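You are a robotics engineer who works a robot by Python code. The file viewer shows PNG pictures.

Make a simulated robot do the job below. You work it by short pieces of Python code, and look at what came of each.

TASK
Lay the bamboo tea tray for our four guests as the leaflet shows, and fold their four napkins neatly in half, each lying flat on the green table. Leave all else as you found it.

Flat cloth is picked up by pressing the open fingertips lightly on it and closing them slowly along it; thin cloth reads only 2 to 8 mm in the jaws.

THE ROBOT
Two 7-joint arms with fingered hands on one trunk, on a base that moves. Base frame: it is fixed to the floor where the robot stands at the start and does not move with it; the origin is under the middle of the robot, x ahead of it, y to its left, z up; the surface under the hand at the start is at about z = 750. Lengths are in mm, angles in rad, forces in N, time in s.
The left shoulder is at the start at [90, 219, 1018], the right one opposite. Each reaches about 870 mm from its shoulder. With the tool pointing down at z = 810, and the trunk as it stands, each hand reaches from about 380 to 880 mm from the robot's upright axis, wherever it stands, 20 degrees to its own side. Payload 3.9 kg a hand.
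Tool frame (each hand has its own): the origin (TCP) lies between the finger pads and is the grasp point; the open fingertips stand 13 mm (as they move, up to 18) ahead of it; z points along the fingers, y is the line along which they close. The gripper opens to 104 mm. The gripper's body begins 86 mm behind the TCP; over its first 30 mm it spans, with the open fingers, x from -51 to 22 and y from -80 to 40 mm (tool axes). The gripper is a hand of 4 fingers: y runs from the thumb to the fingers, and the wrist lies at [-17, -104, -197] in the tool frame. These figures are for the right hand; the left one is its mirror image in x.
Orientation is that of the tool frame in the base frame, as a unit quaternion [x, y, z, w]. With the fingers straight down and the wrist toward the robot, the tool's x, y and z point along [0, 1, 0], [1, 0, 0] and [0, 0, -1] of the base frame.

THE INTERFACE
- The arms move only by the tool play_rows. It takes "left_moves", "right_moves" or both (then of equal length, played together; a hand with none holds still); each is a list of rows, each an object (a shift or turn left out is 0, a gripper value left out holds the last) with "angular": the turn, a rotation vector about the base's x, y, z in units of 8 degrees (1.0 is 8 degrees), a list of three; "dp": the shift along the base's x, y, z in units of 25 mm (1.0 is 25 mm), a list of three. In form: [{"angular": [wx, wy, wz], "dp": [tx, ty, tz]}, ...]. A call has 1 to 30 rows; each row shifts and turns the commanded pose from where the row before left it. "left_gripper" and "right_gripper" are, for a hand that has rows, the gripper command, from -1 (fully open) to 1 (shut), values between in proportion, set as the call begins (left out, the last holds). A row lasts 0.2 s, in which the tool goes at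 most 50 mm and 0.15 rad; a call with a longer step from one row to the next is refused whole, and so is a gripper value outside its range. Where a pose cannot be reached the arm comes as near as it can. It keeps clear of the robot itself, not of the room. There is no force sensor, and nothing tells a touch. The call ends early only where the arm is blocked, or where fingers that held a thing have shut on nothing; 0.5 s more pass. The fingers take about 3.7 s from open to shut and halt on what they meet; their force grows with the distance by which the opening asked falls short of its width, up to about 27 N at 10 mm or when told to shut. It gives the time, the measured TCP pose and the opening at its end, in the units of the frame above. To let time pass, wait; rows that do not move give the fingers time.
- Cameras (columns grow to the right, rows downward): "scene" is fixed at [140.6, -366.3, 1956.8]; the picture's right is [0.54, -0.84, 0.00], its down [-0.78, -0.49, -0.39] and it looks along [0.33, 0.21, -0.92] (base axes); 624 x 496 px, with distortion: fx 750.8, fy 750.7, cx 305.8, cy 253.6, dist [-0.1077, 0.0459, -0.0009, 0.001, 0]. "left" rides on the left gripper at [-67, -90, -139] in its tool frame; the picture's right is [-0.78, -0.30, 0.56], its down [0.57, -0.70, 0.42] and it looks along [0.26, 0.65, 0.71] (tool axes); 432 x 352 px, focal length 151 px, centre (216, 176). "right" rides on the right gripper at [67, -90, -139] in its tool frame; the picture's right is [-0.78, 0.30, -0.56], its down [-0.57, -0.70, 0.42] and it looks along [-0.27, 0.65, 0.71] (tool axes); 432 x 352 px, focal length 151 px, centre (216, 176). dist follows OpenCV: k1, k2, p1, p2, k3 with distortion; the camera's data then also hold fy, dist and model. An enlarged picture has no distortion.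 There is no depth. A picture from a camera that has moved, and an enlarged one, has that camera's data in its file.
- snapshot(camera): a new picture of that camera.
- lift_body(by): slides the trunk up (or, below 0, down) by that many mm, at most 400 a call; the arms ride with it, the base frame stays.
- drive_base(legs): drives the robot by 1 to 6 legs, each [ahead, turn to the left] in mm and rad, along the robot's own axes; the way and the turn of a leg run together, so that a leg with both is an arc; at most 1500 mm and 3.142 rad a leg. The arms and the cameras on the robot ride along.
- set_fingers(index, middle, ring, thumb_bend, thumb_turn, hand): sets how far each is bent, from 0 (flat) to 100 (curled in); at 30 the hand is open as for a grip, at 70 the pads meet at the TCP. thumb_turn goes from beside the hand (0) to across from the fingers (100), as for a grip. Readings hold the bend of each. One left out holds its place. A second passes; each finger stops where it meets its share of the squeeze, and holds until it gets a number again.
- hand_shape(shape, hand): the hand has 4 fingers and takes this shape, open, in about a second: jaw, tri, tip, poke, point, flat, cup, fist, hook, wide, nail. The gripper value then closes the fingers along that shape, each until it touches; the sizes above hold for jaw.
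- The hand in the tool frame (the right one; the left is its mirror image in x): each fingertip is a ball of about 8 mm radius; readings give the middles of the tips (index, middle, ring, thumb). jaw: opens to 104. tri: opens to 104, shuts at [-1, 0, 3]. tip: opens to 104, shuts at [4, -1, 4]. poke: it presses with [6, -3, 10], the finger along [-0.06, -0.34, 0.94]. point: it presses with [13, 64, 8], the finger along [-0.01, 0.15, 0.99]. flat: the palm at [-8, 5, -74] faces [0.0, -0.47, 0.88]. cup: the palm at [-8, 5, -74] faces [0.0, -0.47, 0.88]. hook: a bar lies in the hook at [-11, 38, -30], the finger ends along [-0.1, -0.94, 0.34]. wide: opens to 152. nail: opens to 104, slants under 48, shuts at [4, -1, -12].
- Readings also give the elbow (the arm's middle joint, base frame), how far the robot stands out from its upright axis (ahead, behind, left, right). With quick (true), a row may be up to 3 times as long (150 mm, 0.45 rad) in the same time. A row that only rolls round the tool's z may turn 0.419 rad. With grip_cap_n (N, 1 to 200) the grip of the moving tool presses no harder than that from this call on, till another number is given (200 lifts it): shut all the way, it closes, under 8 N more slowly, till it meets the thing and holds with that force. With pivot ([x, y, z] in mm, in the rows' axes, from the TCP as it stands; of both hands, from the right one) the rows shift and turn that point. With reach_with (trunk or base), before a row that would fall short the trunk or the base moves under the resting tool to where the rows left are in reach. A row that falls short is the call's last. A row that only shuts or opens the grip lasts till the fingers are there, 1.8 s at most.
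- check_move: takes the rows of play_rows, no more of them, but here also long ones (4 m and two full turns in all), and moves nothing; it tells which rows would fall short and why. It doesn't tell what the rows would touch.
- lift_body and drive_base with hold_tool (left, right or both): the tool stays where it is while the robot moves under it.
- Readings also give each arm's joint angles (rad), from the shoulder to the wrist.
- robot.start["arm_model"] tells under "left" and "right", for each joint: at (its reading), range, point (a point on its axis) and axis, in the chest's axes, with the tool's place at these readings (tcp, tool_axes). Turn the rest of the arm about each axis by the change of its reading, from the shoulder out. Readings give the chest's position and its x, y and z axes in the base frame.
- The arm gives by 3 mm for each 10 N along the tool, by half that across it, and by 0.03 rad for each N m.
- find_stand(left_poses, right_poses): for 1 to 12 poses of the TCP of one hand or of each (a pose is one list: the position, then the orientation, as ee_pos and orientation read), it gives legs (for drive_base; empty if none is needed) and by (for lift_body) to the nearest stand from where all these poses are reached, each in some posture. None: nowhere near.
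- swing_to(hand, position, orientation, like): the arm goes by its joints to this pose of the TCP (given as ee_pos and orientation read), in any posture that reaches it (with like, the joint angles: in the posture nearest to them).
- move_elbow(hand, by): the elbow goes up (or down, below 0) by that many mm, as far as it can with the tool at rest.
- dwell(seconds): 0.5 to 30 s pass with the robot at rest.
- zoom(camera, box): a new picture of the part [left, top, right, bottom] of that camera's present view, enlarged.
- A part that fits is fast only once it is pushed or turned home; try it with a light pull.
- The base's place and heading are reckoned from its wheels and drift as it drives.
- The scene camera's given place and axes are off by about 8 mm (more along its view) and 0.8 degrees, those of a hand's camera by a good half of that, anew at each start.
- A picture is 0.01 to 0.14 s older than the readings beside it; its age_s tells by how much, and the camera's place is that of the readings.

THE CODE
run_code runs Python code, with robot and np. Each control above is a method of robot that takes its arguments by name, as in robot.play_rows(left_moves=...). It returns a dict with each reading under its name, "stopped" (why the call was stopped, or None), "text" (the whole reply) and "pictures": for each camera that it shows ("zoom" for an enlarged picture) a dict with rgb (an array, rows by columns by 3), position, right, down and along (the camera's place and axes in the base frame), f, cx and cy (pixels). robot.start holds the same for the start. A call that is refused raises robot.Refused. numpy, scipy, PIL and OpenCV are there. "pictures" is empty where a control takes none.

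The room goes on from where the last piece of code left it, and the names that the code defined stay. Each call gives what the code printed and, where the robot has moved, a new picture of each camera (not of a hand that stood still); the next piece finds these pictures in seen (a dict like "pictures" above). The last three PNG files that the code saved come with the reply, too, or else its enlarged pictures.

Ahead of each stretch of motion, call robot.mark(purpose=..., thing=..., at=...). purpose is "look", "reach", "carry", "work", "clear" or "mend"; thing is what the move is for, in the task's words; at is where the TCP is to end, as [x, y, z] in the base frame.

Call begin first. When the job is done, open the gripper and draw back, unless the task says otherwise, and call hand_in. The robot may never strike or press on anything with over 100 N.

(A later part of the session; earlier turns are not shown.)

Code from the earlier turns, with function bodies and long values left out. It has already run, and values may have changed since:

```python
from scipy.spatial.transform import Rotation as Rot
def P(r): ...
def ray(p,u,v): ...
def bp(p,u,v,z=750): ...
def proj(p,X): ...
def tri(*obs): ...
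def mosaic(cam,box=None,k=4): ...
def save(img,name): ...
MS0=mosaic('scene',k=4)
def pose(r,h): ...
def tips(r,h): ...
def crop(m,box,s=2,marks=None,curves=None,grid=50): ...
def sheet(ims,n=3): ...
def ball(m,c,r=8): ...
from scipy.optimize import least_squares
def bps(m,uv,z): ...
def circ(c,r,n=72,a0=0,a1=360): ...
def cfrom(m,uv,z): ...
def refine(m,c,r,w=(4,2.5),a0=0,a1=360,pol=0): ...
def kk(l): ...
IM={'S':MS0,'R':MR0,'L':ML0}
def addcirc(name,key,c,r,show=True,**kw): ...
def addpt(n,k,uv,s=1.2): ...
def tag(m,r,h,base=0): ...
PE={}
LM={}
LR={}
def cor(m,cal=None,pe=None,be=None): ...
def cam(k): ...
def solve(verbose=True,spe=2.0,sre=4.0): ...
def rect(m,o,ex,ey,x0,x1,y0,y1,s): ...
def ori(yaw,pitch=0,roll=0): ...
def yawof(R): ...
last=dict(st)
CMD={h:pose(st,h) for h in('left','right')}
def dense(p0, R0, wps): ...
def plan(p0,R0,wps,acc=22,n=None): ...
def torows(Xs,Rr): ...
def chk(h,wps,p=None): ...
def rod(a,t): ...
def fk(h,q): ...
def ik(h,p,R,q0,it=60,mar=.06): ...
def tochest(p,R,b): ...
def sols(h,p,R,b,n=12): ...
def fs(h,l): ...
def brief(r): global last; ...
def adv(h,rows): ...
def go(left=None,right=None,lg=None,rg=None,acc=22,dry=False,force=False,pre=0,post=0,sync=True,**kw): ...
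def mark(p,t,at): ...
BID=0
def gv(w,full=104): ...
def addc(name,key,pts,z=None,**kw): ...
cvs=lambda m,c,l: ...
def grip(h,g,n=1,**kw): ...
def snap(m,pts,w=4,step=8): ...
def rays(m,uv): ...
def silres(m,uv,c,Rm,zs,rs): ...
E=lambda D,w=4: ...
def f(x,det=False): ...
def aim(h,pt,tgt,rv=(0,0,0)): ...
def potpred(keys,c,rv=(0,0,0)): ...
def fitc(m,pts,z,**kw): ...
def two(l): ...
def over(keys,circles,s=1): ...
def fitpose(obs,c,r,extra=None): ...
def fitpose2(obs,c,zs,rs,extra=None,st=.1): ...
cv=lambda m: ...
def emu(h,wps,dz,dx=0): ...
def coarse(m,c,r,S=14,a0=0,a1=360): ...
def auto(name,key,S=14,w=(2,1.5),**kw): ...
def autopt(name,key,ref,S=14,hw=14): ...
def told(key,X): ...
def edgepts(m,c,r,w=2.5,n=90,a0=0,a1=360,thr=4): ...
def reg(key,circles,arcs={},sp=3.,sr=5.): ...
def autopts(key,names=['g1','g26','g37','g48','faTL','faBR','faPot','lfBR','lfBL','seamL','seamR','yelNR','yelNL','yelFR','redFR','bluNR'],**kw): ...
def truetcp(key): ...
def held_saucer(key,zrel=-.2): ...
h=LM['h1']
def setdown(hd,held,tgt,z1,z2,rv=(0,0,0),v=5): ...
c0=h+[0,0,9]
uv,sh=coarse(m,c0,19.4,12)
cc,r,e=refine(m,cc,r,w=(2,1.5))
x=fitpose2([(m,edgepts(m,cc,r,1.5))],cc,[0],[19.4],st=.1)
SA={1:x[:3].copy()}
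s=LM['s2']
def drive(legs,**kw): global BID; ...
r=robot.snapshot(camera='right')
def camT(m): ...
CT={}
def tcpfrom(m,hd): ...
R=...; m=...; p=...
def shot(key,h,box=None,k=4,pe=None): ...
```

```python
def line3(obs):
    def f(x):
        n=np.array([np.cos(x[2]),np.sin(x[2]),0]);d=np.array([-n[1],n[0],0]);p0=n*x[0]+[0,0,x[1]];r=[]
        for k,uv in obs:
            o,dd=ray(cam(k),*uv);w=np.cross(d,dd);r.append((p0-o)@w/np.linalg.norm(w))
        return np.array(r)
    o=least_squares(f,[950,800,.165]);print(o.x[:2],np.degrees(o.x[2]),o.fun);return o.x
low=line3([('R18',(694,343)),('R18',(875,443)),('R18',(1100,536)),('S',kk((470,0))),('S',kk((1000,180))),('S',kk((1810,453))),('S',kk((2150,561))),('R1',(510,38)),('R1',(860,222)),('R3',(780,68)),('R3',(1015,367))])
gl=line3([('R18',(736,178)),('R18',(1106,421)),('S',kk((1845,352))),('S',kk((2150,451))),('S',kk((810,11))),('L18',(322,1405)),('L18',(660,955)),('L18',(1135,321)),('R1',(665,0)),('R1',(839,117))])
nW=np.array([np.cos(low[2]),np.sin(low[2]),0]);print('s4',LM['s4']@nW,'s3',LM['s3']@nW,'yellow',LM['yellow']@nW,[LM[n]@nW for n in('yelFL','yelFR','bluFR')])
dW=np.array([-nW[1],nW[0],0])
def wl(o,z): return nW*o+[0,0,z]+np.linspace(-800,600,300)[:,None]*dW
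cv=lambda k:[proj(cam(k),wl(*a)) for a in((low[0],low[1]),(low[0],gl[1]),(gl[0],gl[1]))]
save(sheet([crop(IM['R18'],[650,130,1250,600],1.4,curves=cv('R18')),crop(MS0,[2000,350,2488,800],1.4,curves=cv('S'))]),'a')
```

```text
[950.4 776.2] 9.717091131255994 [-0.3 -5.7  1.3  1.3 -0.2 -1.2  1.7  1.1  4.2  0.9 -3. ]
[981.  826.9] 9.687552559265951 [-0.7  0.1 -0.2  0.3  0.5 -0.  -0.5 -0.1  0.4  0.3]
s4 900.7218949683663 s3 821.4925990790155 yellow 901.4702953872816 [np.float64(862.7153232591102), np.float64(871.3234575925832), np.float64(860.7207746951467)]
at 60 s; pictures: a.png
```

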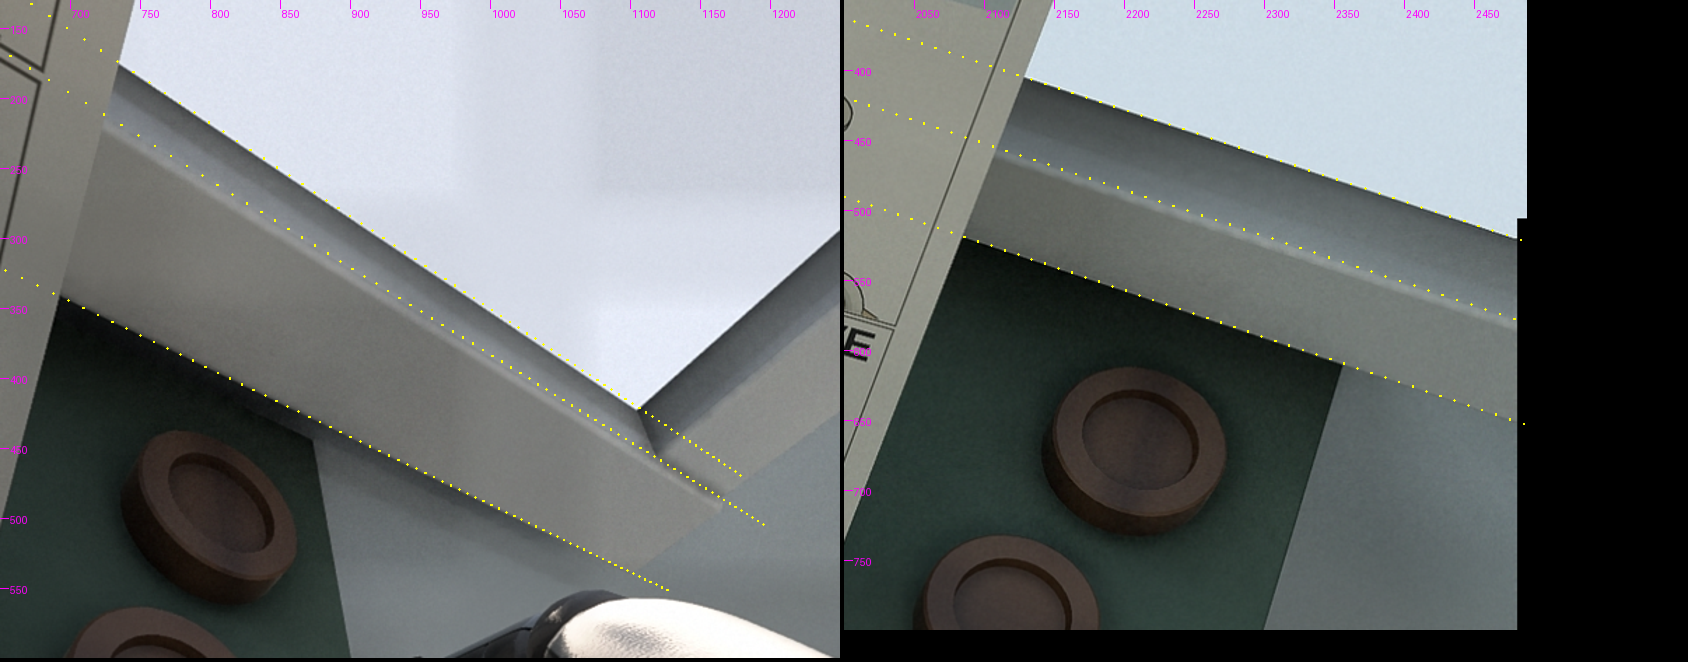

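```python
def locate(key,n,r=19.4):
    c=cam(key);uv,sh=coarse(c,LM[n],r,10);cc,rr=cfrom(c,uv,LM[n][2]);cc,rr,e=refine(c,cc,rr,w=(2,1.5));print(n,cc,round(rr,2),round(e,2));return cc
s=locate('R18','s2_in')
CMD['right']=(IM['R18']['tp'].copy(),IM['R18']['tR']);CMD['left']=(IM['L18']['tp'].copy(),IM['L18']['tR'])
t=told('R18',s+[0,0,2.2])+ori(-20).apply([1.0,0,0]);print(t)
go(right=[(t,ori(-20),12)])
r=grip('right',gv(40),grip_cap_n=12)
shot('R19','right',[150,150,280,270],pe='R18');held_saucer('R19',-2.2)
save(over(['R19'],[(s,19.4),(s,28.5)],2),'a')
h=LM['h2']
W=[(t+[0,0,58],ori(-20),25,35),((620,-365,826),ori(10),45,80),((420,-230,822),ori(35),45,70),((372,-110,816),ori(45),40,30),((h[0]+1,h[1]-2,812),ori(45),30,14),((h[0]+1,h[1]-2,797),ori(45),12)]
go(right=W,dry=True)
```

```text
s2_in [ 812.3 -395.9  768. ] 19.34 0.07
[ 814.4 -397.6  771.9]
3 rows
t=61.4 stopped=None
 left [ 670.7  -65.7 1107.3] yaw -14.9 err [-1.9 -0.   0.8] rot [-0. -4.  0.] gap 40.6 bend [ 55.  55.  95.  54. 100.] elbow [ 541.  320. 1212.] q [1.29, 0.7, -1.08, 2.19, 0.87, -1.61, 1.39]
 right [ 813.4 -396.8  772.5] yaw -20.2 err [-1.   0.8  0.6] rot [ 3.  2. -4.] gap 71.7 bend [42. 42. 95. 43. 99.] elbow [ 363. -369. 1006.] q [0.29, 0.58, -0.31, 1.32, 0.24, -0.93, 0.7] 
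 base [183.3, -3.3, -0.004] chest [180.8, -0.7, 1233.1]
t=62.7 stopped=None
 left [ 670.5  -65.7 1107.3] yaw -14.9 err [-2.1 -0.   0.8] rot [-0. -4.  0.] gap 40.6 bend [ 55.  55.  95.  54. 100.] elbow [ 541.  320. 1212.] q [1.29, 0.7, -1.08, 2.19, 0.87, -1.61, 1.39]
 right [ 813.3 -397.1  773.1] yaw -20.2 err [-1.1  0.5  1.2] rot [ 3.  2. -4.] gap 49.0 bend [ 50.  51.  99.  52. 100.] elbow [ 363. -369. 1006.] q [0.29, 0.58, -0.31, 1.32, 0.25, -0.93, 0.7] 
 base [183.3, -3.3, -0.004] chest [180.6, -0.7, 1233.1]
right tips [[10.4, 33.3, 4.4], [-10.9, 33.3, 3.5], [-30.0, -6.7, -60.4], [0.2, -32.9, 3.3]]
held [ 812.1 -394.9  769.4] 19.19 0.06752920398651518 by radius [ 812.7 -395.9  768. ] tool [-0.1  0.6  2.2]
20 rows: every row is in reach
at 63 s; pictures: scene, right, a.png
```

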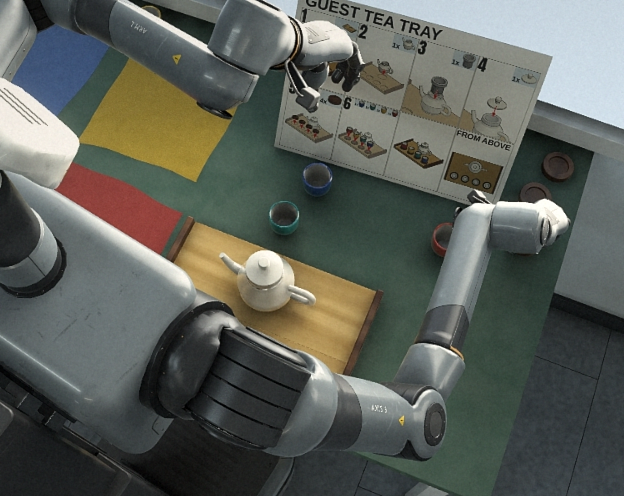

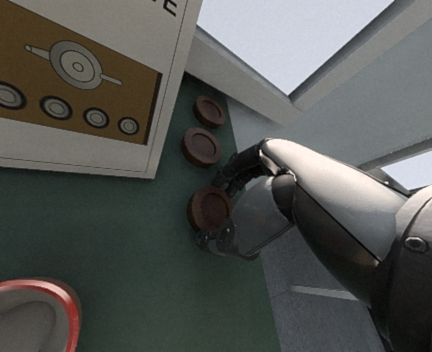

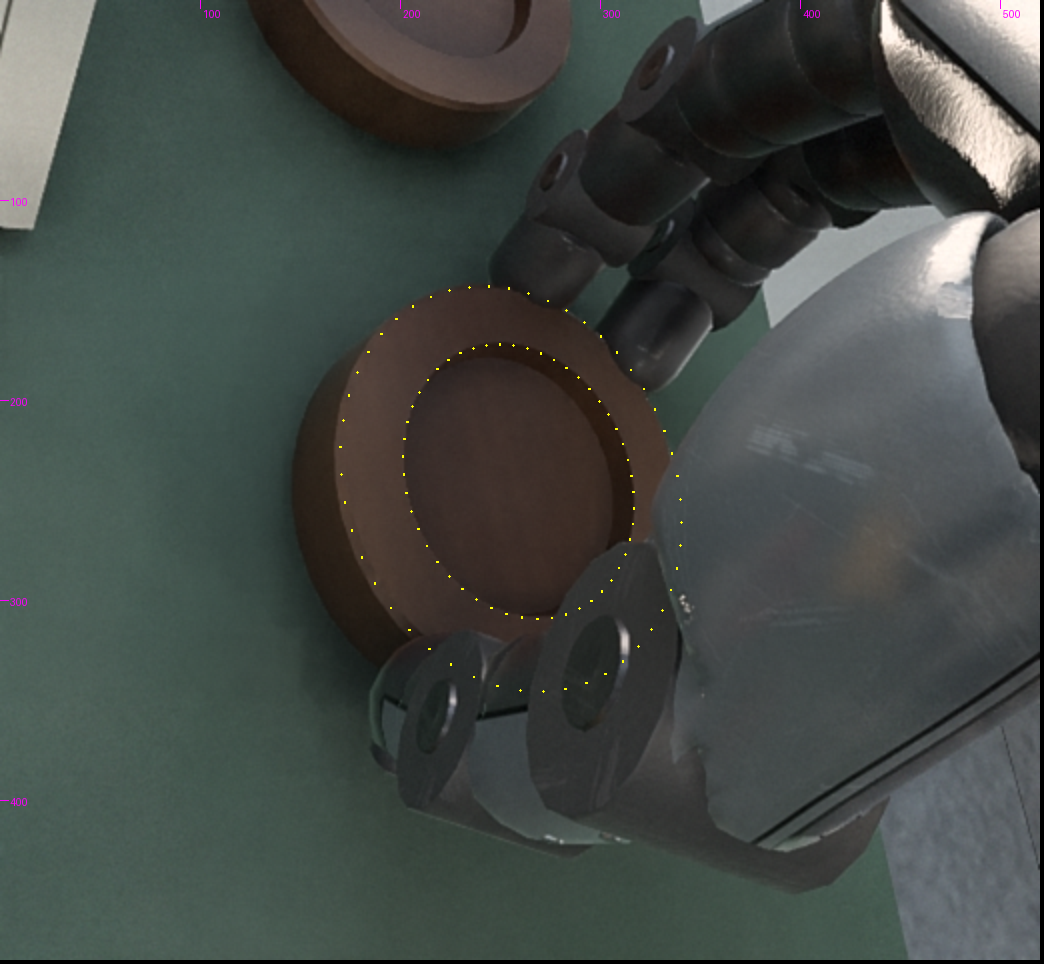

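```python
mark('carry','saucer',(h[0],h[1],785))
go(right=[(t+[0,0,10],ori(-20),8)])
print(last['right_fingertips'])
shot('R20','right',[150,150,280,270],pe='R18');cc,X,ei=held_saucer('R20',-3.6)
x=fitpose2([(cam('R20'),ei)],cc,[0],[19.4],st=.05)
print(truetcp('R20')[0])
save(sheet([IM['R19']['rgb'],IM['R20']['rgb']]),'a')
```

```text
2 rows
t=63.5 stopped=None
 left [ 670.5  -65.7 1107.4] yaw -14.9 err [-2.1 -0.   0.9] rot [-0. -4.  0.] gap 40.6 bend [ 55.  55.  95.  54. 100.] elbow [ 541.  320. 1212.] q [1.29, 0.7, -1.08, 2.19, 0.87, -1.61, 1.39]
 right [ 813.3 -397.2  782.8] yaw -20.2 err [-1.1  0.4  0.9] rot [ 3.  2. -4.] gap 48.6 bend [ 50.  51. 100.  52. 100.] elbow [ 362. -372. 1007.] q [0.29, 0.59, -0.3, 1.35, 0.25, -0.96, 0.69] 
 base [183.3, -3.3, -0.004] chest [180.6, -0.7, 1233.0]
[[10.4, 33.3, 4.4], [-10.5, 31.9, 4.3], [-29.8, -4.1, -63.9], [0.2, -32.9, 3.3]]
held [ 812.1 -395.7  777.9] 19.44 0.07581263300351893 by radius [ 812.  -395.5  778.2] tool [-0.8  1.1  3.6]
pose [ 812.3 -395.8  777.5] [-0.6 -0.1] res 0.06409084506713005
[ 811.4 -394.6  781.5]
at 64 s; pictures: scene, right, a.png
```

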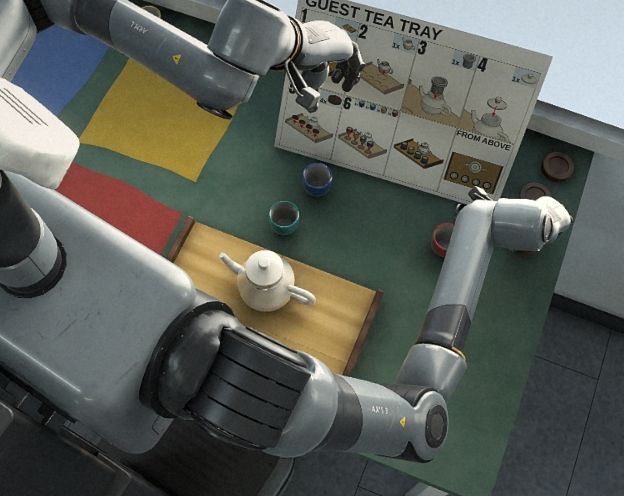

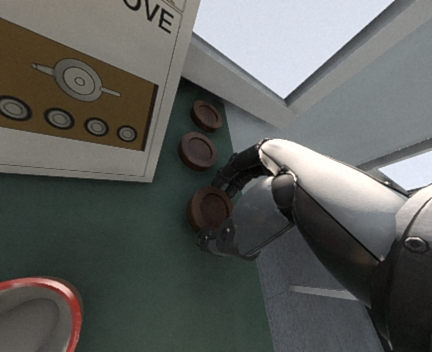

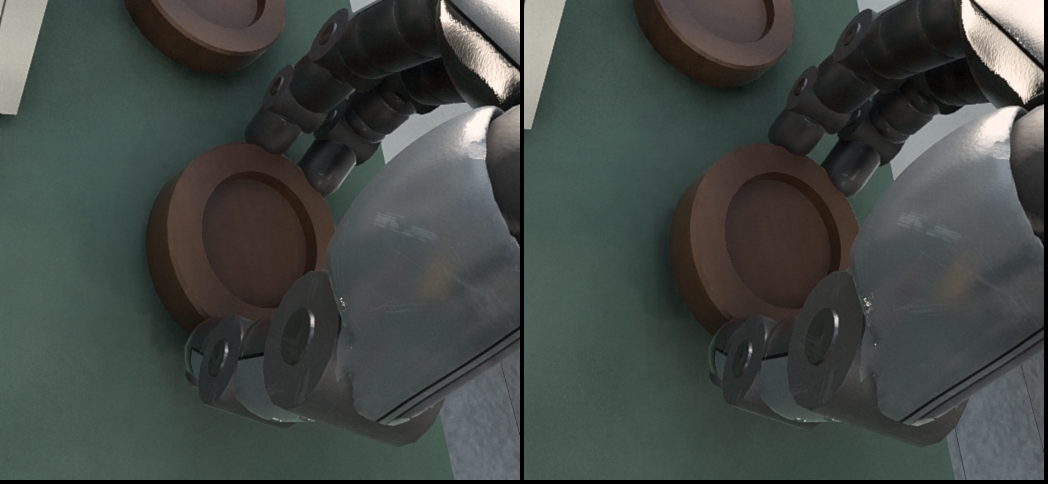

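```python
W[-1]=((h[0]+1,h[1]-3,798),ori(45),12);W[-2]=((h[0]+1,h[1]-3,812),ori(45),30,14)
go(right=W)
print(last['right_fingertips'])
shot('R21','right',pe='R15');PE['R21'][:2]+=PE['R18'][:2]-PE['R13'][:2]
save(IM['R21'],'a')
```

```text
19 rows
t=68.4 stopped=None
 left [ 670.5  -65.9 1107.4] yaw -14.9 err [-2.1 -0.2  0.9] rot [-0. -4.  0.] gap 40.6 bend [ 55.  55.  95.  54. 100.] elbow [ 541.  320. 1212.] q [1.29, 0.7, -1.07, 2.19, 0.87, -1.61, 1.39]
 right [377.3 -49.8 798.5] yaw 44.8 err [-1.2  0.5  0.5] rot [-4.  2. -3.] gap 48.2 bend [ 50.  51. 100.  52. 100.] elbow [ 321. -467. 1088.] q [0.33, 1.11, -1.82, 2.42, -0.54, -0.98, 1.25] 
 base [183.3, -3.3, -0.004] chest [180.6, -0.7, 1232.3]
[[10.4, 33.3, 4.4], [-10.5, 31.9, 4.3], [-29.9, -4.0, -63.8], [1.5, -32.8, 3.1]]
at 68 s; pictures: scene, right, a.png
```

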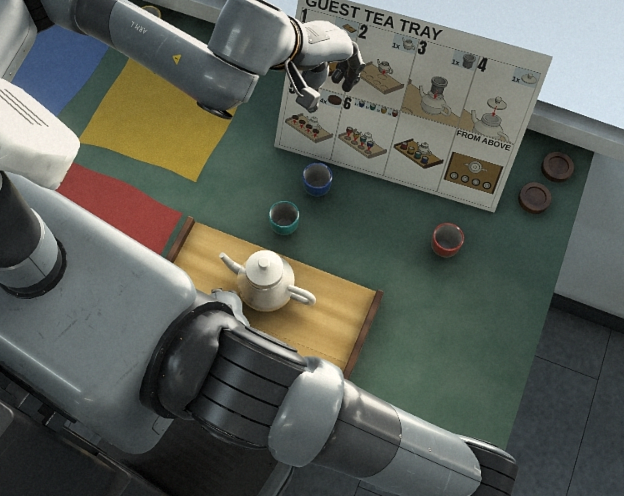

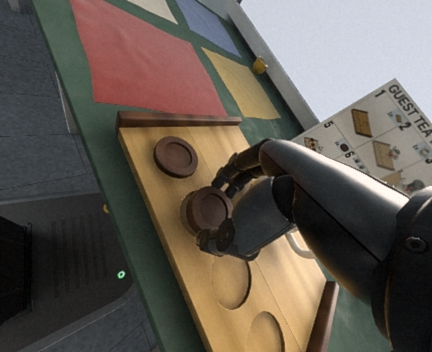

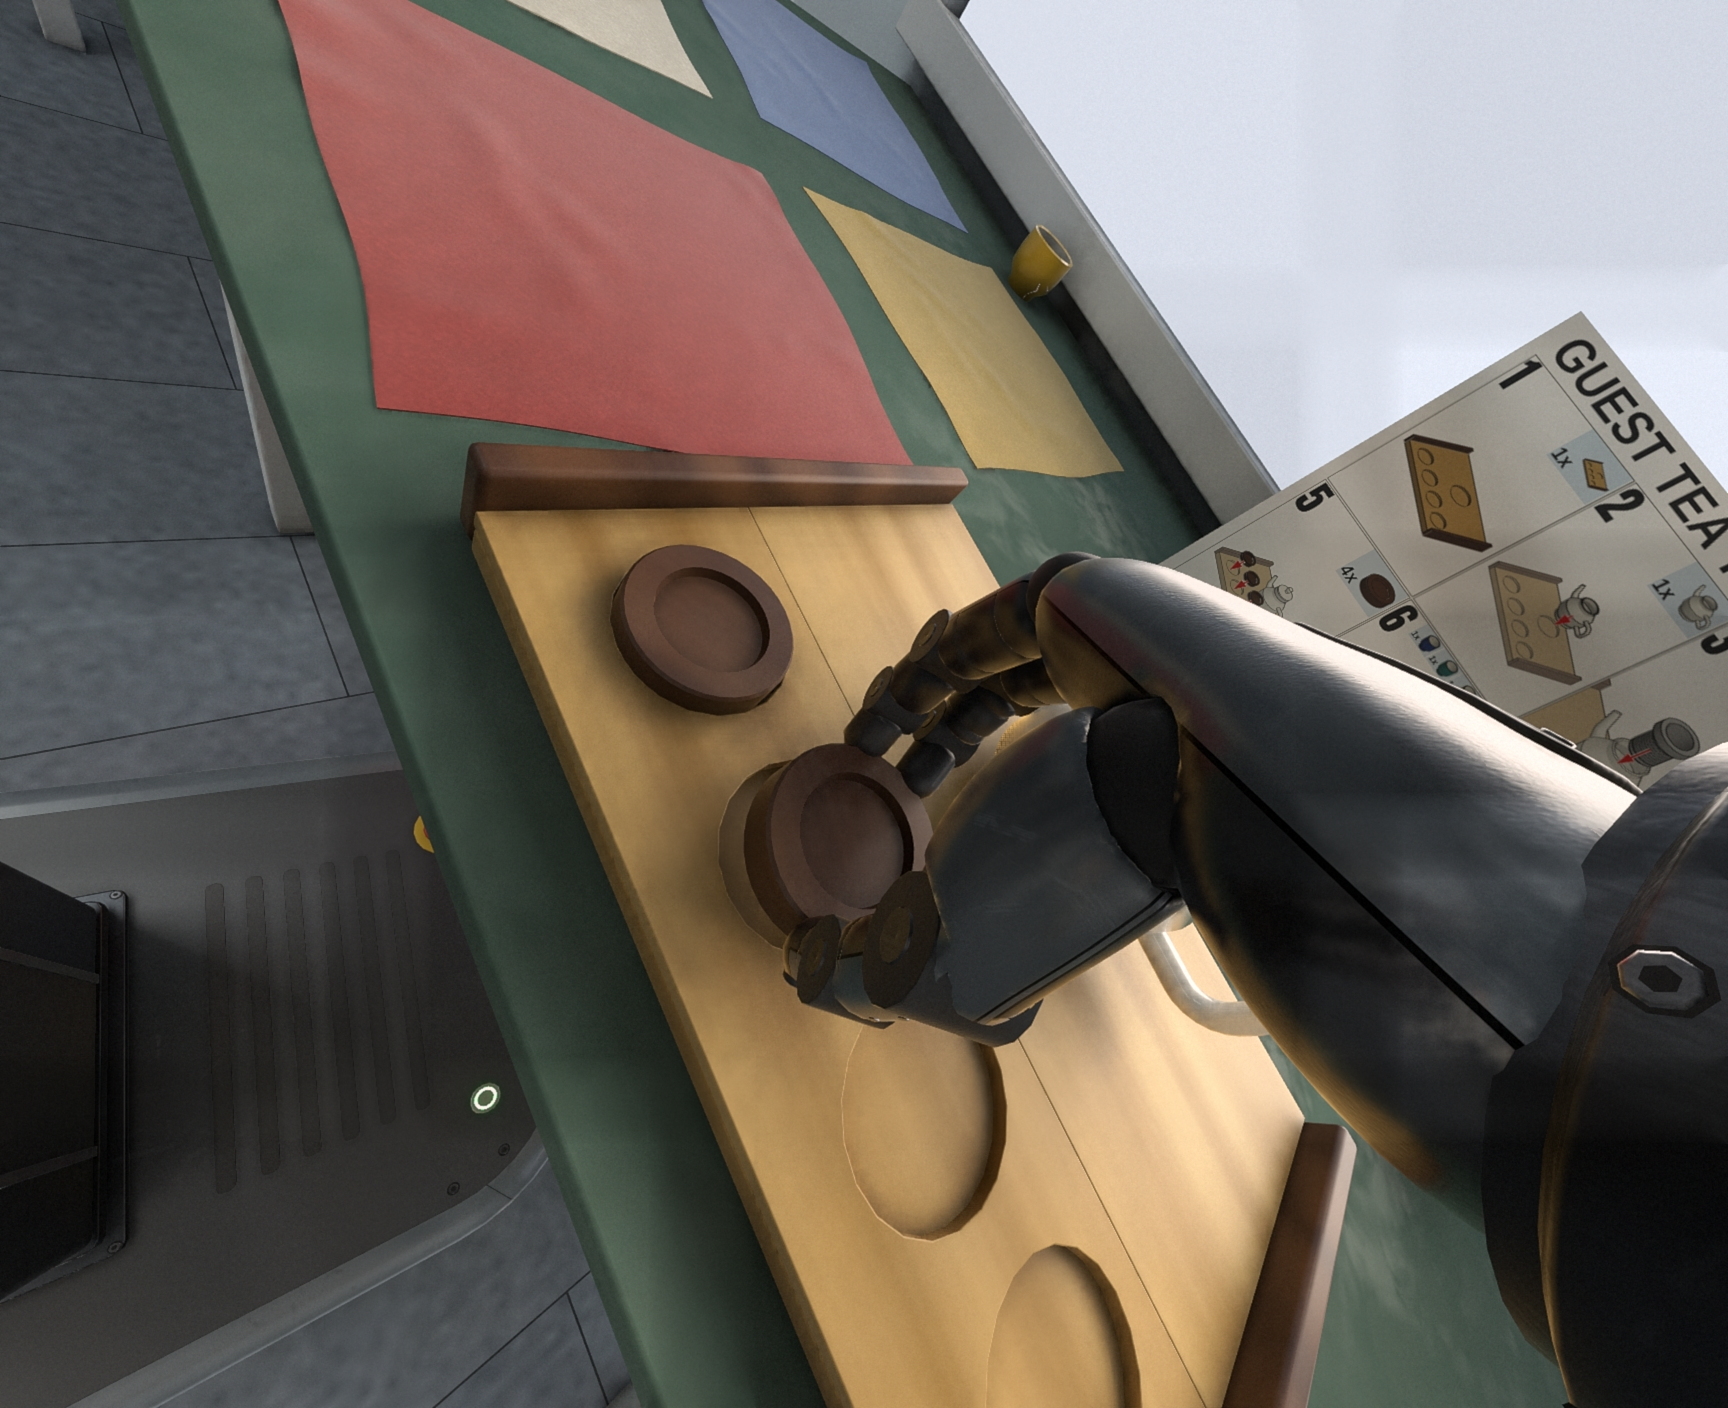

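```python
autopts('R21')
reg('R21',['h3','h4'],{'h2':snap(IM['R21'],[(775,763),(745,780),(724,815),(719,855),(730,895),(755,928)],3,5)})
cc,X,ei=held_saucer('R21',-3.6)
x=fitpose2([(cam('R21'),ei)],cc,[0],[19.4],st=.05)
h=LM['h2'];print(h)
LM['sa1']=SA[1].copy();LR['sa1']=19.4;locate('R21','sa1')
m=cam('R21');save(crop(m,[700,720,980,980],3.5,curves=[proj(m,circ(c_,r,60)) for c_,r in((cc,19.4),(cc,28.5),(cc-[0,0,14],29),(h,30.25))]),'a')
print('column foot',[bp(m,*uv,200) for uv in((105,905),(100,1235))],'leg',bp(m,275,533,0),bp(m,50,45,0))
```

```text
g1 [-6.   1.7] 0.97; g26 [-4.9 -0.3] 0.88; seamL [-3.1 -5.4] 0.98; yelNR [-1.9 -1.8] 0.86; yelFR [-1.8  0.8] 0.86; 
h3 [-6 -7] 63; h4 [-7 -8] 47; 
PE R21 [ 0.3 -0.5  1.7  0.2 -3.5  5.3] {'h2': 0.09, 'h3': 0.09, 'h4': 0.09} {'g1': array([ 0.2, -0.4]), 'g26': array([ 0.1, -0.1]), 'seamL': array([-0. ,  0.2]), 'yelNR': array([-0.7,  0.3]), 'yelFR': array([-0.9, -0.6])}
held [377.8 -49.9 796.6] 19.22 0.1285216366099462 by radius [378.8 -49.8 795.3] tool [-0.2  0.7  3.6]
pose [378.4 -49.9 795.8] [1.  0.8] res 0.07997611069390993
[377.5 -47.3 770.8]
sa1 [363.3  30.9 780.4] 19.41 0.07
column foot [array([111.1, 119.9, 200. ]), array([ 110.1, -105.3,  200. ])] leg [211.6 632.9   0. ] [   6.6 1511.7    0. ]
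at 68 s; pictures: a.png
```

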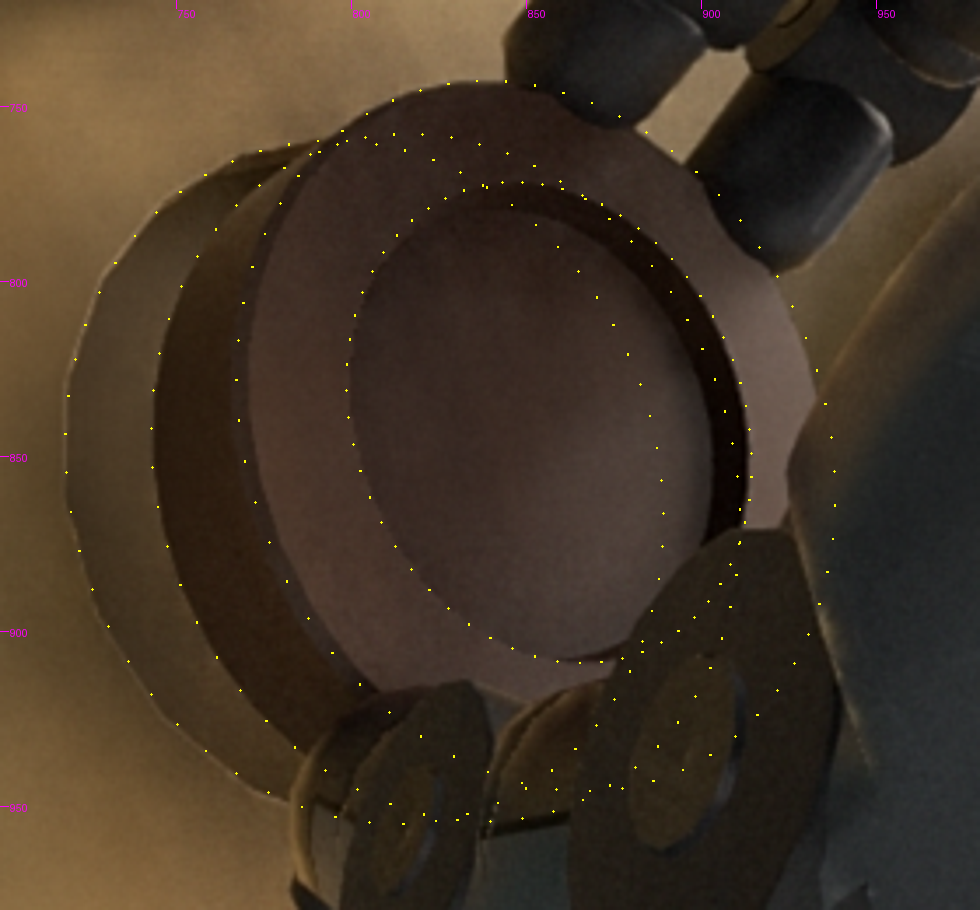

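```python
setdown('right',(378.2,-49.8,796.0),h,787.5,781.4,rv=(-.4,-.3,0))
shot('R22','right',[150,150,280,270],pe='R21')
cc,X,ei=held_saucer('R22',-4)
m=cam('R22');save(crop(m,[100,110,400,400],3,curves=[proj(m,circ(c_,r,60)) for c_,r in((cc,19.4),(h,30.25))]),'a')
```

```text
2 rows
t=69.2 stopped=None
 left [ 670.6  -65.6 1107.2] yaw -14.9 err [-2.   0.1  0.7] rot [-0. -4.  0.] gap 40.6 bend [ 55.  55.  95.  54. 100.] elbow [ 541.  320. 1212.] q [1.29, 0.7, -1.08, 2.19, 0.87, -1.61, 1.39]
 right [376.  -47.4 791.3] yaw 44.9 err [-1.2  0.1  1.6] rot [-2.  0. -2.] gap 48.2 bend [ 50.  51. 100.  52. 100.] elbow [ 324. -462. 1084.] q [0.34, 1.08, -1.83, 2.39, -0.55, -0.98, 1.26] 
 base [183.3, -3.3, -0.004] chest [180.9, -0.4, 1233.7]
off at the rim [-0.6 -0.1  1.3]
3 rows
t=70.1 stopped=None
 left [ 670.5  -65.7 1107.4] yaw -14.9 err [-2.1 -0.   0.9] rot [-0. -4.  0.] gap 40.6 bend [ 55.  55.  95.  54. 100.] elbow [ 541.  320. 1212.] q [1.29, 0.7, -1.08, 2.19, 0.87, -1.61, 1.39]
 right [377.  -47.3 783.6] yaw 44.9 err [-0.9  0.1  1.3] rot [-2.  0. -2.] gap 48.2 bend [ 50.  51. 100.  52. 100.] elbow [ 324. -461. 1081.] q [0.33, 1.07, -1.83, 2.36, -0.55, -0.97, 1.27] 
 base [183.3, -3.3, -0.004] chest [180.8, -0.5, 1233.6]
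off seated [ 0.4 -0.  -0.3] [[10.4, 33.3, 4.4], [-10.5, 31.9, 4.3], [-29.9, -4.0, -63.8], [1.5, -32.8, 3.1]]
held [378.1 -47.6 781.3] 19.3 0.08325949197537774 by radius [378.6 -47.5 780.7] tool [-0.4  1.   4. ]
at 70 s; pictures: scene, right, a.png
```

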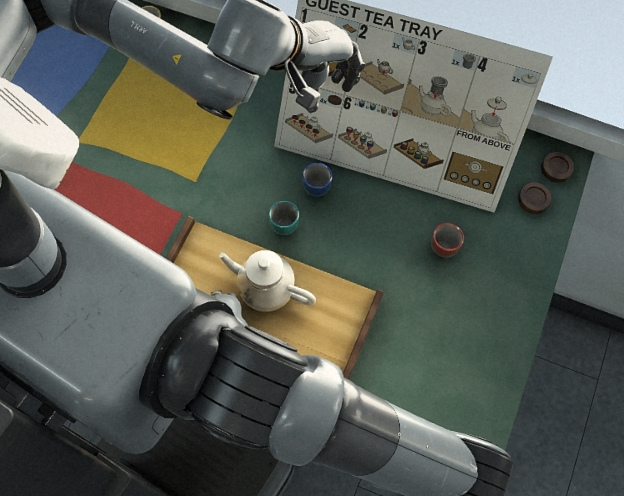

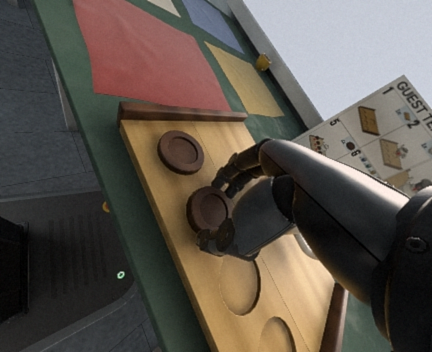

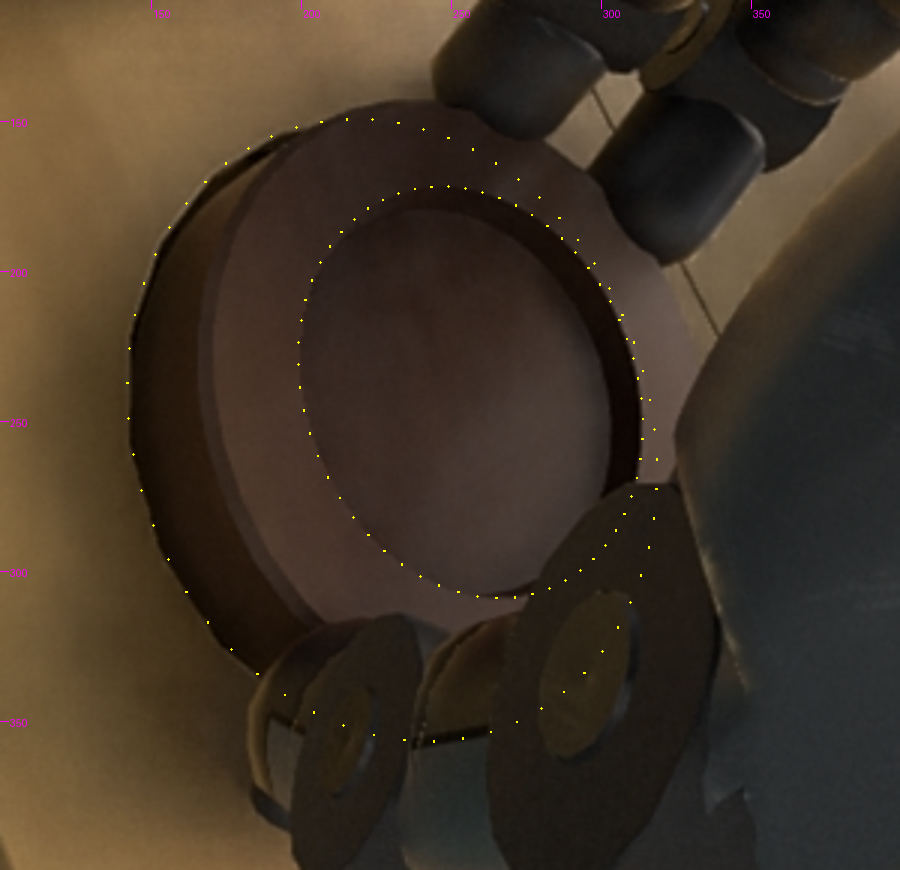

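```python
mark('clear','saucer',(377,-47,820))
r=grip('right',gv(68))
s=LM['s3_in'];t=told('R18',s+[0,0,32])
mark('reach','saucer',t-[0,0,30])
p=CMD['right'][0]
W=[(p+[0,0,36],ori(45),22,16),((372,-110,822),ori(45),45,30),((420,-230,824),ori(40),45,70),((620,-370,826),ori(32),45,80),((810,-405,822),ori(32),45,50),(t+[0,0,14],ori(32),35,10),(t,ori(32),15)]
go(right=W)
shot('R23','right',pe='R18');shot('S23','scene',[480,130,620,260])
autopts('R23',S=20);reg('R23',['s3_in','s4_in']);s=locate('R23','s3_in')
save(IM['R23'],'a');save(IM['S23'],'b')
```

```text
t=71.3 stopped=None
 left [ 670.5  -65.7 1107.3] yaw -14.9 err [-2.1 -0.   0.8] rot [-0. -4.  0.] gap 40.6 bend [ 55.  55.  95.  54. 100.] elbow [ 541.  320. 1212.] q [1.29, 0.7, -1.08, 2.19, 0.87, -1.61, 1.39]
 right [377.  -47.3 783.8] yaw 44.9 err [-0.9  0.1  1.5] rot [-2.  0. -2.] gap 68.5 bend [44. 44. 96. 44. 99.] elbow [ 324. -461. 1081.] q [0.33, 1.07, -1.83, 2.36, -0.55, -0.97, 1.27] 
 base [183.3, -3.3, -0.004] chest [180.8, -0.5, 1233.6]
right tips [[11.4, 41.4, 4.0], [-10.3, 40.8, 4.6], [-29.6, -7.0, -56.0], [-1.3, -42.8, 3.0]]
21 rows: right hand would fall short: row 10, 11, 12, 13, 14, 15, 16 (row 10: joint 3, 7 at its end (1 is at the shoulder); short by 33.0 mm and 0.017 rad; another posture of the arm reaches the last pose; with reach_with the robot looks for a place from which the rows are in reach)
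Traceback (most recent call last):
  File "code56", line 7, in <module>
    go(right=W)
    ~~^^^^^^^^^
  File "code15", line 27, in go
    if not ok and not force: raise RuntimeError('not in reach')
                             ^^^^^^^^^^^^^^^^^^^^^^^^^^^^^^^^^^
RuntimeError: not in reach
at 71 s; pictures: scene, right
```

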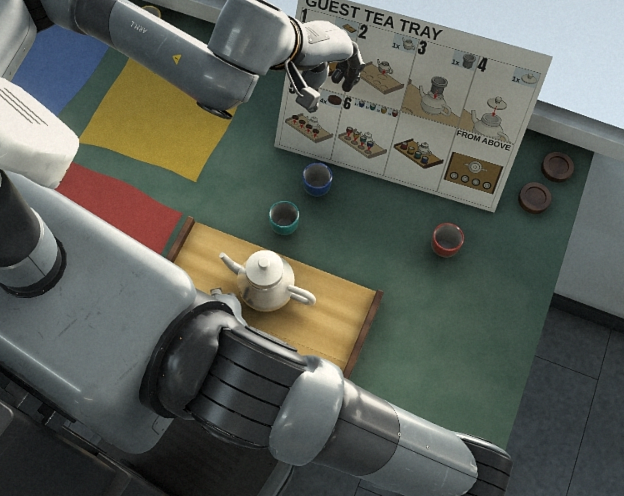

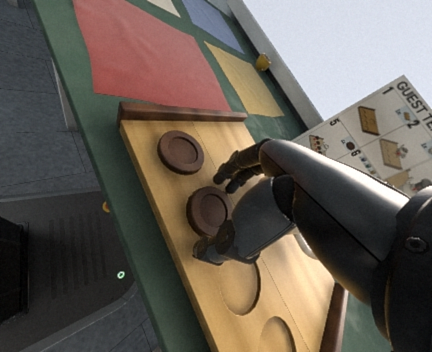

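```python
def test(h,W,acc=22):
    rows=plan(*CMD[h],W,acc)
    if len(rows)>30: return 'long %d'%len(rows)
    return '%d '%len(rows)+robot.check_move(**{h+'_moves':rows})['text'].split('\n')[0][:150]
tail=[((810,-405,822),ori(32),45,50),(t+[0,0,14],ori(32),35,10),(t,ori(32),15)]
V={}
V['rev']=[(p+[0,0,30],ori(45),22,16),((372,-110,816),ori(45),45,30),((420,-230,822),ori(35),45,70),((620,-365,826),ori(10),45,80)]+tail
V['fwd']=[(p+[0,0,30],ori(45),22,16),((385,-130,814),ori(55),45,30),((440,-215,812),ori(55),45,50),((620,-300,826),ori(32),45,80),((720,-390,826),ori(32),45,50)]+tail
V['low']=[(p+[0,0,28],ori(45),22,16),((380,-130,812),ori(30),45,30),((430,-210,812),ori(10),45,50),((560,-260,820),ori(10),45,60),((690,-390,826),ori(25),45,50)]+tail
V['low2']=[(p+[0,0,28],ori(45),22,16),((380,-130,812),ori(45),45,30),((440,-205,812),ori(35),45,40),((560,-240,820),ori(32),45,50),((680,-385,826),ori(32),45,50)]+tail
V['back']=[(p+[0,0,28],ori(45),22,16),((330,-110,812),ori(20),45,40),((330,-300,812),ori(10),45,70),((600,-390,826),ori(20),45,80)]+tail
for k,W in V.items(): print(k,test('right',W))
```

```text
rev 20 right hand would fall short: row 20 (row 20: the arm is stretched; short by 9.0 mm and 0.0 rad; another posture of the arm reaches the last pose; with
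fwd 20 every row is in reach
low 21 every row is in reach
low2 20 every row is in reach
back 25 right hand would fall short: row 24 (row 24: joint 4 at its end (1 is at the shoulder); short by 6.0 mm and 0.0 rad; another posture of the arm reache
at 71 s; pictures: scene
```

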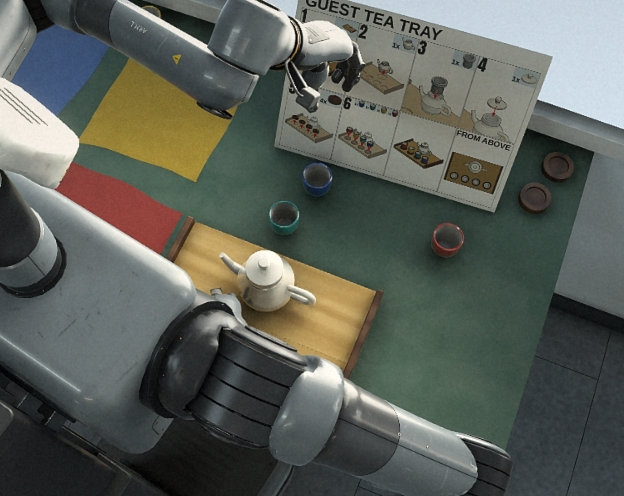

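```python
from scipy.spatial import cKDTree
def cylp(c,r,z0,z1):
    o=[circ([c[0],c[1],z],r,max(12,int(r*1.5))) for z in np.arange(z0,z1+.1,min(4,z1-z0))]
    o+=[circ([c[0],c[1],z1],rr,max(6,int(rr*1.5))) for rr in np.arange(2,r,5)];return np.vstack(o)
def seg(a,b,r):
    o=[]
    for t_ in np.linspace(0,1,12):
        c=np.array(a)*(1-t_)+np.array(b)*t_;o+=[c+r*np.array(d) for d in((1,0,0),(-1,0,0),(0,1,0),(0,-1,0),(0,0,1),(0,0,-1))]
    return np.array(o)
OB={}
pc=np.array([491.5,-65.7,0]);sd=np.array([np.cos(np.radians(97.5)),np.sin(np.radians(97.5)),0]);Z=np.array([0,0,1.])
OB['pot']=np.vstack([cylp(pc,47,771,816),cylp(pc,41,816,825),cylp(pc,35,825,833),cylp(pc,30,833,861),cylp(pc,9,861,882),seg(pc-sd*40+Z*825,pc-sd*80+Z*822,6),seg(pc-sd*85+Z*818,pc-sd*82+Z*790,6),seg(pc+sd*45+Z*800,pc+sd*78+Z*838,8)])
for n in('red','blue','teal','yellow'): OB[n]=cylp(LM[n],26,756,800.5)
g=np.stack(np.meshgrid(np.arange(0,420,5.),np.arange(0,302,5.)),-1).reshape(-1,2);ex=LM['lfBR']-LM['lfBL'];Lw=np.linalg.norm(ex);ex/=Lw;ey=LM['lfTR']-LM['lfBR'];ey-=ex*(ey@ex);ey/=np.linalg.norm(ey)
OB['leaflet']=LM['lfBR']-g[:,:1]*ex+g[:,1:]*ey
dd=np.arange(-760,1000,5.)
OB['sill']=np.vstack([nW*o+Z*z+dd[:,None]*dW for o,z in [(948.5,z) for z in range(777,828,5)]+[(o,827) for o in range(953,981,5)]+[(981,z) for z in range(830,1300,10)]])
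tx=LM['h1']-LM['h4'];tx[2]=0;tx/=np.linalg.norm(tx);ty=np.array([tx[1],-tx[0],0]);tc=(LM['h1']+LM['h4'])/2;tc[2]=0
print([((LM[n]-tc)@tx,(LM[n]-tc)@ty) for n in('seamL','seamR','hp')],tri((cam('R15'),563,745),(cam('R21'),475,445),(cam('S'),*kk((454,1137)))))
OB['rails']=np.vstack([tc+tx*a+ty*b+Z*z for a in(-183,-175,-168,168,175,183) for b in np.arange(-45,195,4.) for z in(775,781,787)])
for n in('s3','s4'): OB[n]=cylp(LM[n],29,756,768)
for i in(1,2): OB['sa%d'%i]=cylp(LM['h%d'%i],29,772,780.4)
def handsph(hd,w,ring=False,held=None):
    a=w/2+8;S=[(11,a,5,8),(11,a+7,-12,10),(11,a+8,-38,11),(11,(a+38)/2,-58,12),(11,30,-75,13),(-11,a,5,8),(-11,a+7,-12,10),(-11,a+12,-38,11),(-11,(a+42)/2,-58,12),(-11,30,-75,13),(-33,28,-75,14),
    (0,-a,5,9),(0,-a-6,-15,12),(0,-a-8,-40,15),(0,-35,-75,25),(-13,0,-100,38),(-17,-60,-140,42),(-17,-104,-197,58),(67,-90,-139,22)]
    S+=[(-35,a,2,8),(-35,a+7,-14,10),(-35,a+10,-40,11)] if ring else [(-32,30,-42,12),(-32,5,-45,12)]
    S=np.array(S+(held or []),float)
    if hd=='left': S[:,0]*=-1
    return S
HS=[(x_,y_,10,9) for x_,y_ in [(0,0)]+[(20*np.cos(a),20*np.sin(a)) for a in np.arange(0,6.28,.5)]]
HC=[(0,0,8,27),(0,0,22,20)]
def clear(hd,W,w=70,ring=False,held=None,skip=(),off=(0,0,0),start=None):
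    s,X,RR,v=dense(*(start or CMD[hd]),W);X=X[::6]+off;M=RR.as_matrix()[::6];S=handsph(hd,w,ring,held)
    C=X[:,None]+np.einsum('nij,kj->nki',M,S[:,:3]);out={}
    for n,pts in OB.items():
        if n in skip: continue
        d=cKDTree(pts).query(C)[0]-S[:,3];i,k=np.unravel_index(d.argmin(),d.shape)
        if d.min()<30: out[n]=(round(float(d.min())),int(k),X[i].round().tolist())
    return out
tl=lambda y:[((810,-405,822),ori(y),45,50),(t+[0,0,14],ori(y),35,10),(t,ori(y),15)]
for y in(32,25):
  V={}
  V['a']=[(p+[0,0,28],ori(45),22,16),((380,-130,812),ori(45),45,30),((435,-235,812),ori(45),45,40),((580,-290,822),ori(32),45,50),((690,-385,826),ori(y),45,50)]+tl(y)
  V['b']=[(p+[0,0,28],ori(45),22,16),((380,-130,812),ori(30),45,30),((430,-225,812),ori(10),45,40),((580,-280,822),ori(10),45,50),((690,-385,826),ori(y),45,50)]+tl(y)
  V['c']=[(p+[0,0,28],ori(45),22,16),((385,-130,812),ori(55),45,30),((440,-235,812),ori(55),45,40),((690,-385,826),ori(y),45,50)]+tl(y)
  for k,W in V.items(): print(y,k,test('right',W),'|',test('right',W+[(t-[0,0,31],ori(y),45)])[:60],clear('right',W+[(t-[0,0,31],ori(y),45)],68,skip=('s3','sa2')))
```

```text
[(np.float64(168.7958486482256), np.float64(41.53932079484755)), (np.float64(-167.42021266894616), np.float64(41.75852943006103)), (np.float64(0.3302591190709945), np.float64(111.69913420631282))] (array([304.2,  82.6, 785.5]), [0.1, 0.3, 0.2])
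32 a 20 every row is in reach | 22 right hand would fall short: row 20, 21, 22 (row 20: the  {'pot': (15, 6, [379.0, -94.0, 811.0]), 'red': (30, 0, [660.0, -358.0, 825.0]), 'rails': (11, 11, [433.0, -223.0, 812.0]), 's4': (6, 5, [900.0, -378.0, 774.0]), 'sa1': (17, 0, [378.0, -47.0, 785.0])}
32 b 20 every row is in reach | 22 right hand would fall short: row 21, 22 (row 21: joint 3  {'pot': (12, 6, [379.0, -92.0, 811.0]), 'red': (28, 0, [654.0, -351.0, 825.0]), 'rails': (14, 5, [455.0, -233.0, 814.0]), 's4': (6, 5, [900.0, -378.0, 774.0]), 'sa1': (17, 0, [378.0, -47.0, 785.0])}
32 c 20 right hand would fall short: row 19 (row 19: joint 4 at its end (1 is at the shoulder); short by 6.0 mm and 0.0 rad; another posture of the arm reache | 21 right hand would fall short: row 19, 21 (row 19: the arm  {'pot': (14, 6, [382.0, -97.0, 811.0]), 'rails': (11, 11, [434.0, -219.0, 812.0]), 's4': (6, 5, [900.0, -378.0, 772.0]), 'sa1': (17, 0, [378.0, -47.0, 785.0])}
25 a 20 every row is in reach | 22 right hand would fall short: row 22 (row 22: joint 3 at i {'pot': (15, 6, [379.0, -94.0, 811.0]), 'rails': (11, 11, [433.0, -223.0, 812.0]), 's4': (3, 5, [900.0, -378.0, 774.0]), 'sa1': (17, 0, [378.0, -47.0, 785.0])}
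25 b 20 every row is in reach | 22 every row is in reach {'pot': (12, 6, [379.0, -92.0, 811.0]), 'red': (29, 0, [652.0, -349.0, 825.0]), 'rails': (14, 5, [455.0, -233.0, 814.0]), 's4': (3, 5, [900.0, -378.0, 774.0]), 'sa1': (17, 0, [378.0, -47.0, 785.0])}
25 c 20 every row is in reach | 21 right hand would fall short: row 20 (row 20: joint 4 at i {'pot': (14, 6, [382.0, -97.0, 811.0]), 'rails': (11, 11, [434.0, -219.0, 812.0]), 's4': (3, 5, [900.0, -378.0, 772.0]), 'sa1': (17, 0, [378.0, -47.0, 785.0])}
at 71 s; pictures: scene
```

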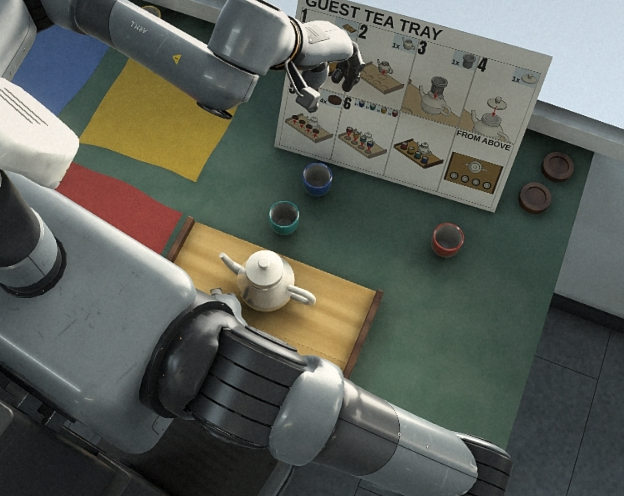

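```python
np.set_printoptions(precision=2)
B=(180.8,-.5,0,1233.6)
def family(hd,p,R,B,n=40):
    s=sols(hd,p,R,B,n);s=sorted(s,key=lambda a:a[2][2]);o=[]
    for a in s:
        if not o or np.linalg.norm(a[2]-o[-1][2])>35: o.append(a)
    for a in o[:9]: print('  mar %.2f'%a[0],a[1],(a[2]+[B[0],B[1],0]).round())
print('here');family('right',p+[0,0,26],ori(45),B)
for y in(20,25,32):
    pc_,Rc=tochest(t-[0,0,30],ori(y),B);print('s3',y,[ (round(ik('right',pc_,Rc,[.5,.6,-.4,.8,.6,-.7,.1],200,.02)[1]*300,1),ik('right',pc_,Rc,[.5,.6,-.4,.8,.6,-.7,.1],200,.02)[0])])
for y in (30,45,60):
    print('h3',y);family('right',LM['h3']+[0,0,40],ori(y),B)
np.set_printoptions(precision=1)
```

```text
here
  mar 0.06 [-0.78  0.61 -0.95  2.45 -0.31 -0.85  0.07] [  49. -346. 1056.]
  mar 0.06 [-0.05  1.07 -1.48  2.45 -0.49 -0.93  0.94] [ 240. -464. 1070.]
  mar 0.08 [-1.07  0.22 -0.39  2.42 -2.74  0.88  2.27] [  -6. -235. 1078.]
  mar 0.07 [ 0.4   1.11 -1.87  2.45 -0.53 -1.    1.28] [ 335. -466. 1095.]
  mar 0.07 [ 0.61  1.08 -2.05  2.44 -0.54 -1.04  1.43] [ 378. -456. 1109.]
s3 20 [(np.float64(0.2), array([ 0.83,  0.54, -0.43,  0.53,  1.17, -0.76, -0.63]))]
s3 25 [(np.float64(2.9), array([ 0.96,  0.56, -0.74,  0.36,  1.59, -0.73, -0.84]))]
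s3 32 [(np.float64(16.8), array([ 1.01,  0.52, -0.67,  0.22,  1.64, -0.82, -1.09]))]
h3 30
h3 45
  mar 0.06 [ 0.8   1.41 -2.25  2.45 -0.76 -0.76  1.64] [ 360. -494. 1201.]
h3 60
  mar 0.15 [-0.91  0.43 -0.12  2.36 -2.28  1.05  2.02] [  25. -313. 1061.]
  mar 0.06 [ 0.63  1.5  -2.01  2.45 -0.63 -0.48  1.28] [ 328. -504. 1208.]
at 71 s; pictures: none, as the robot has not moved
```

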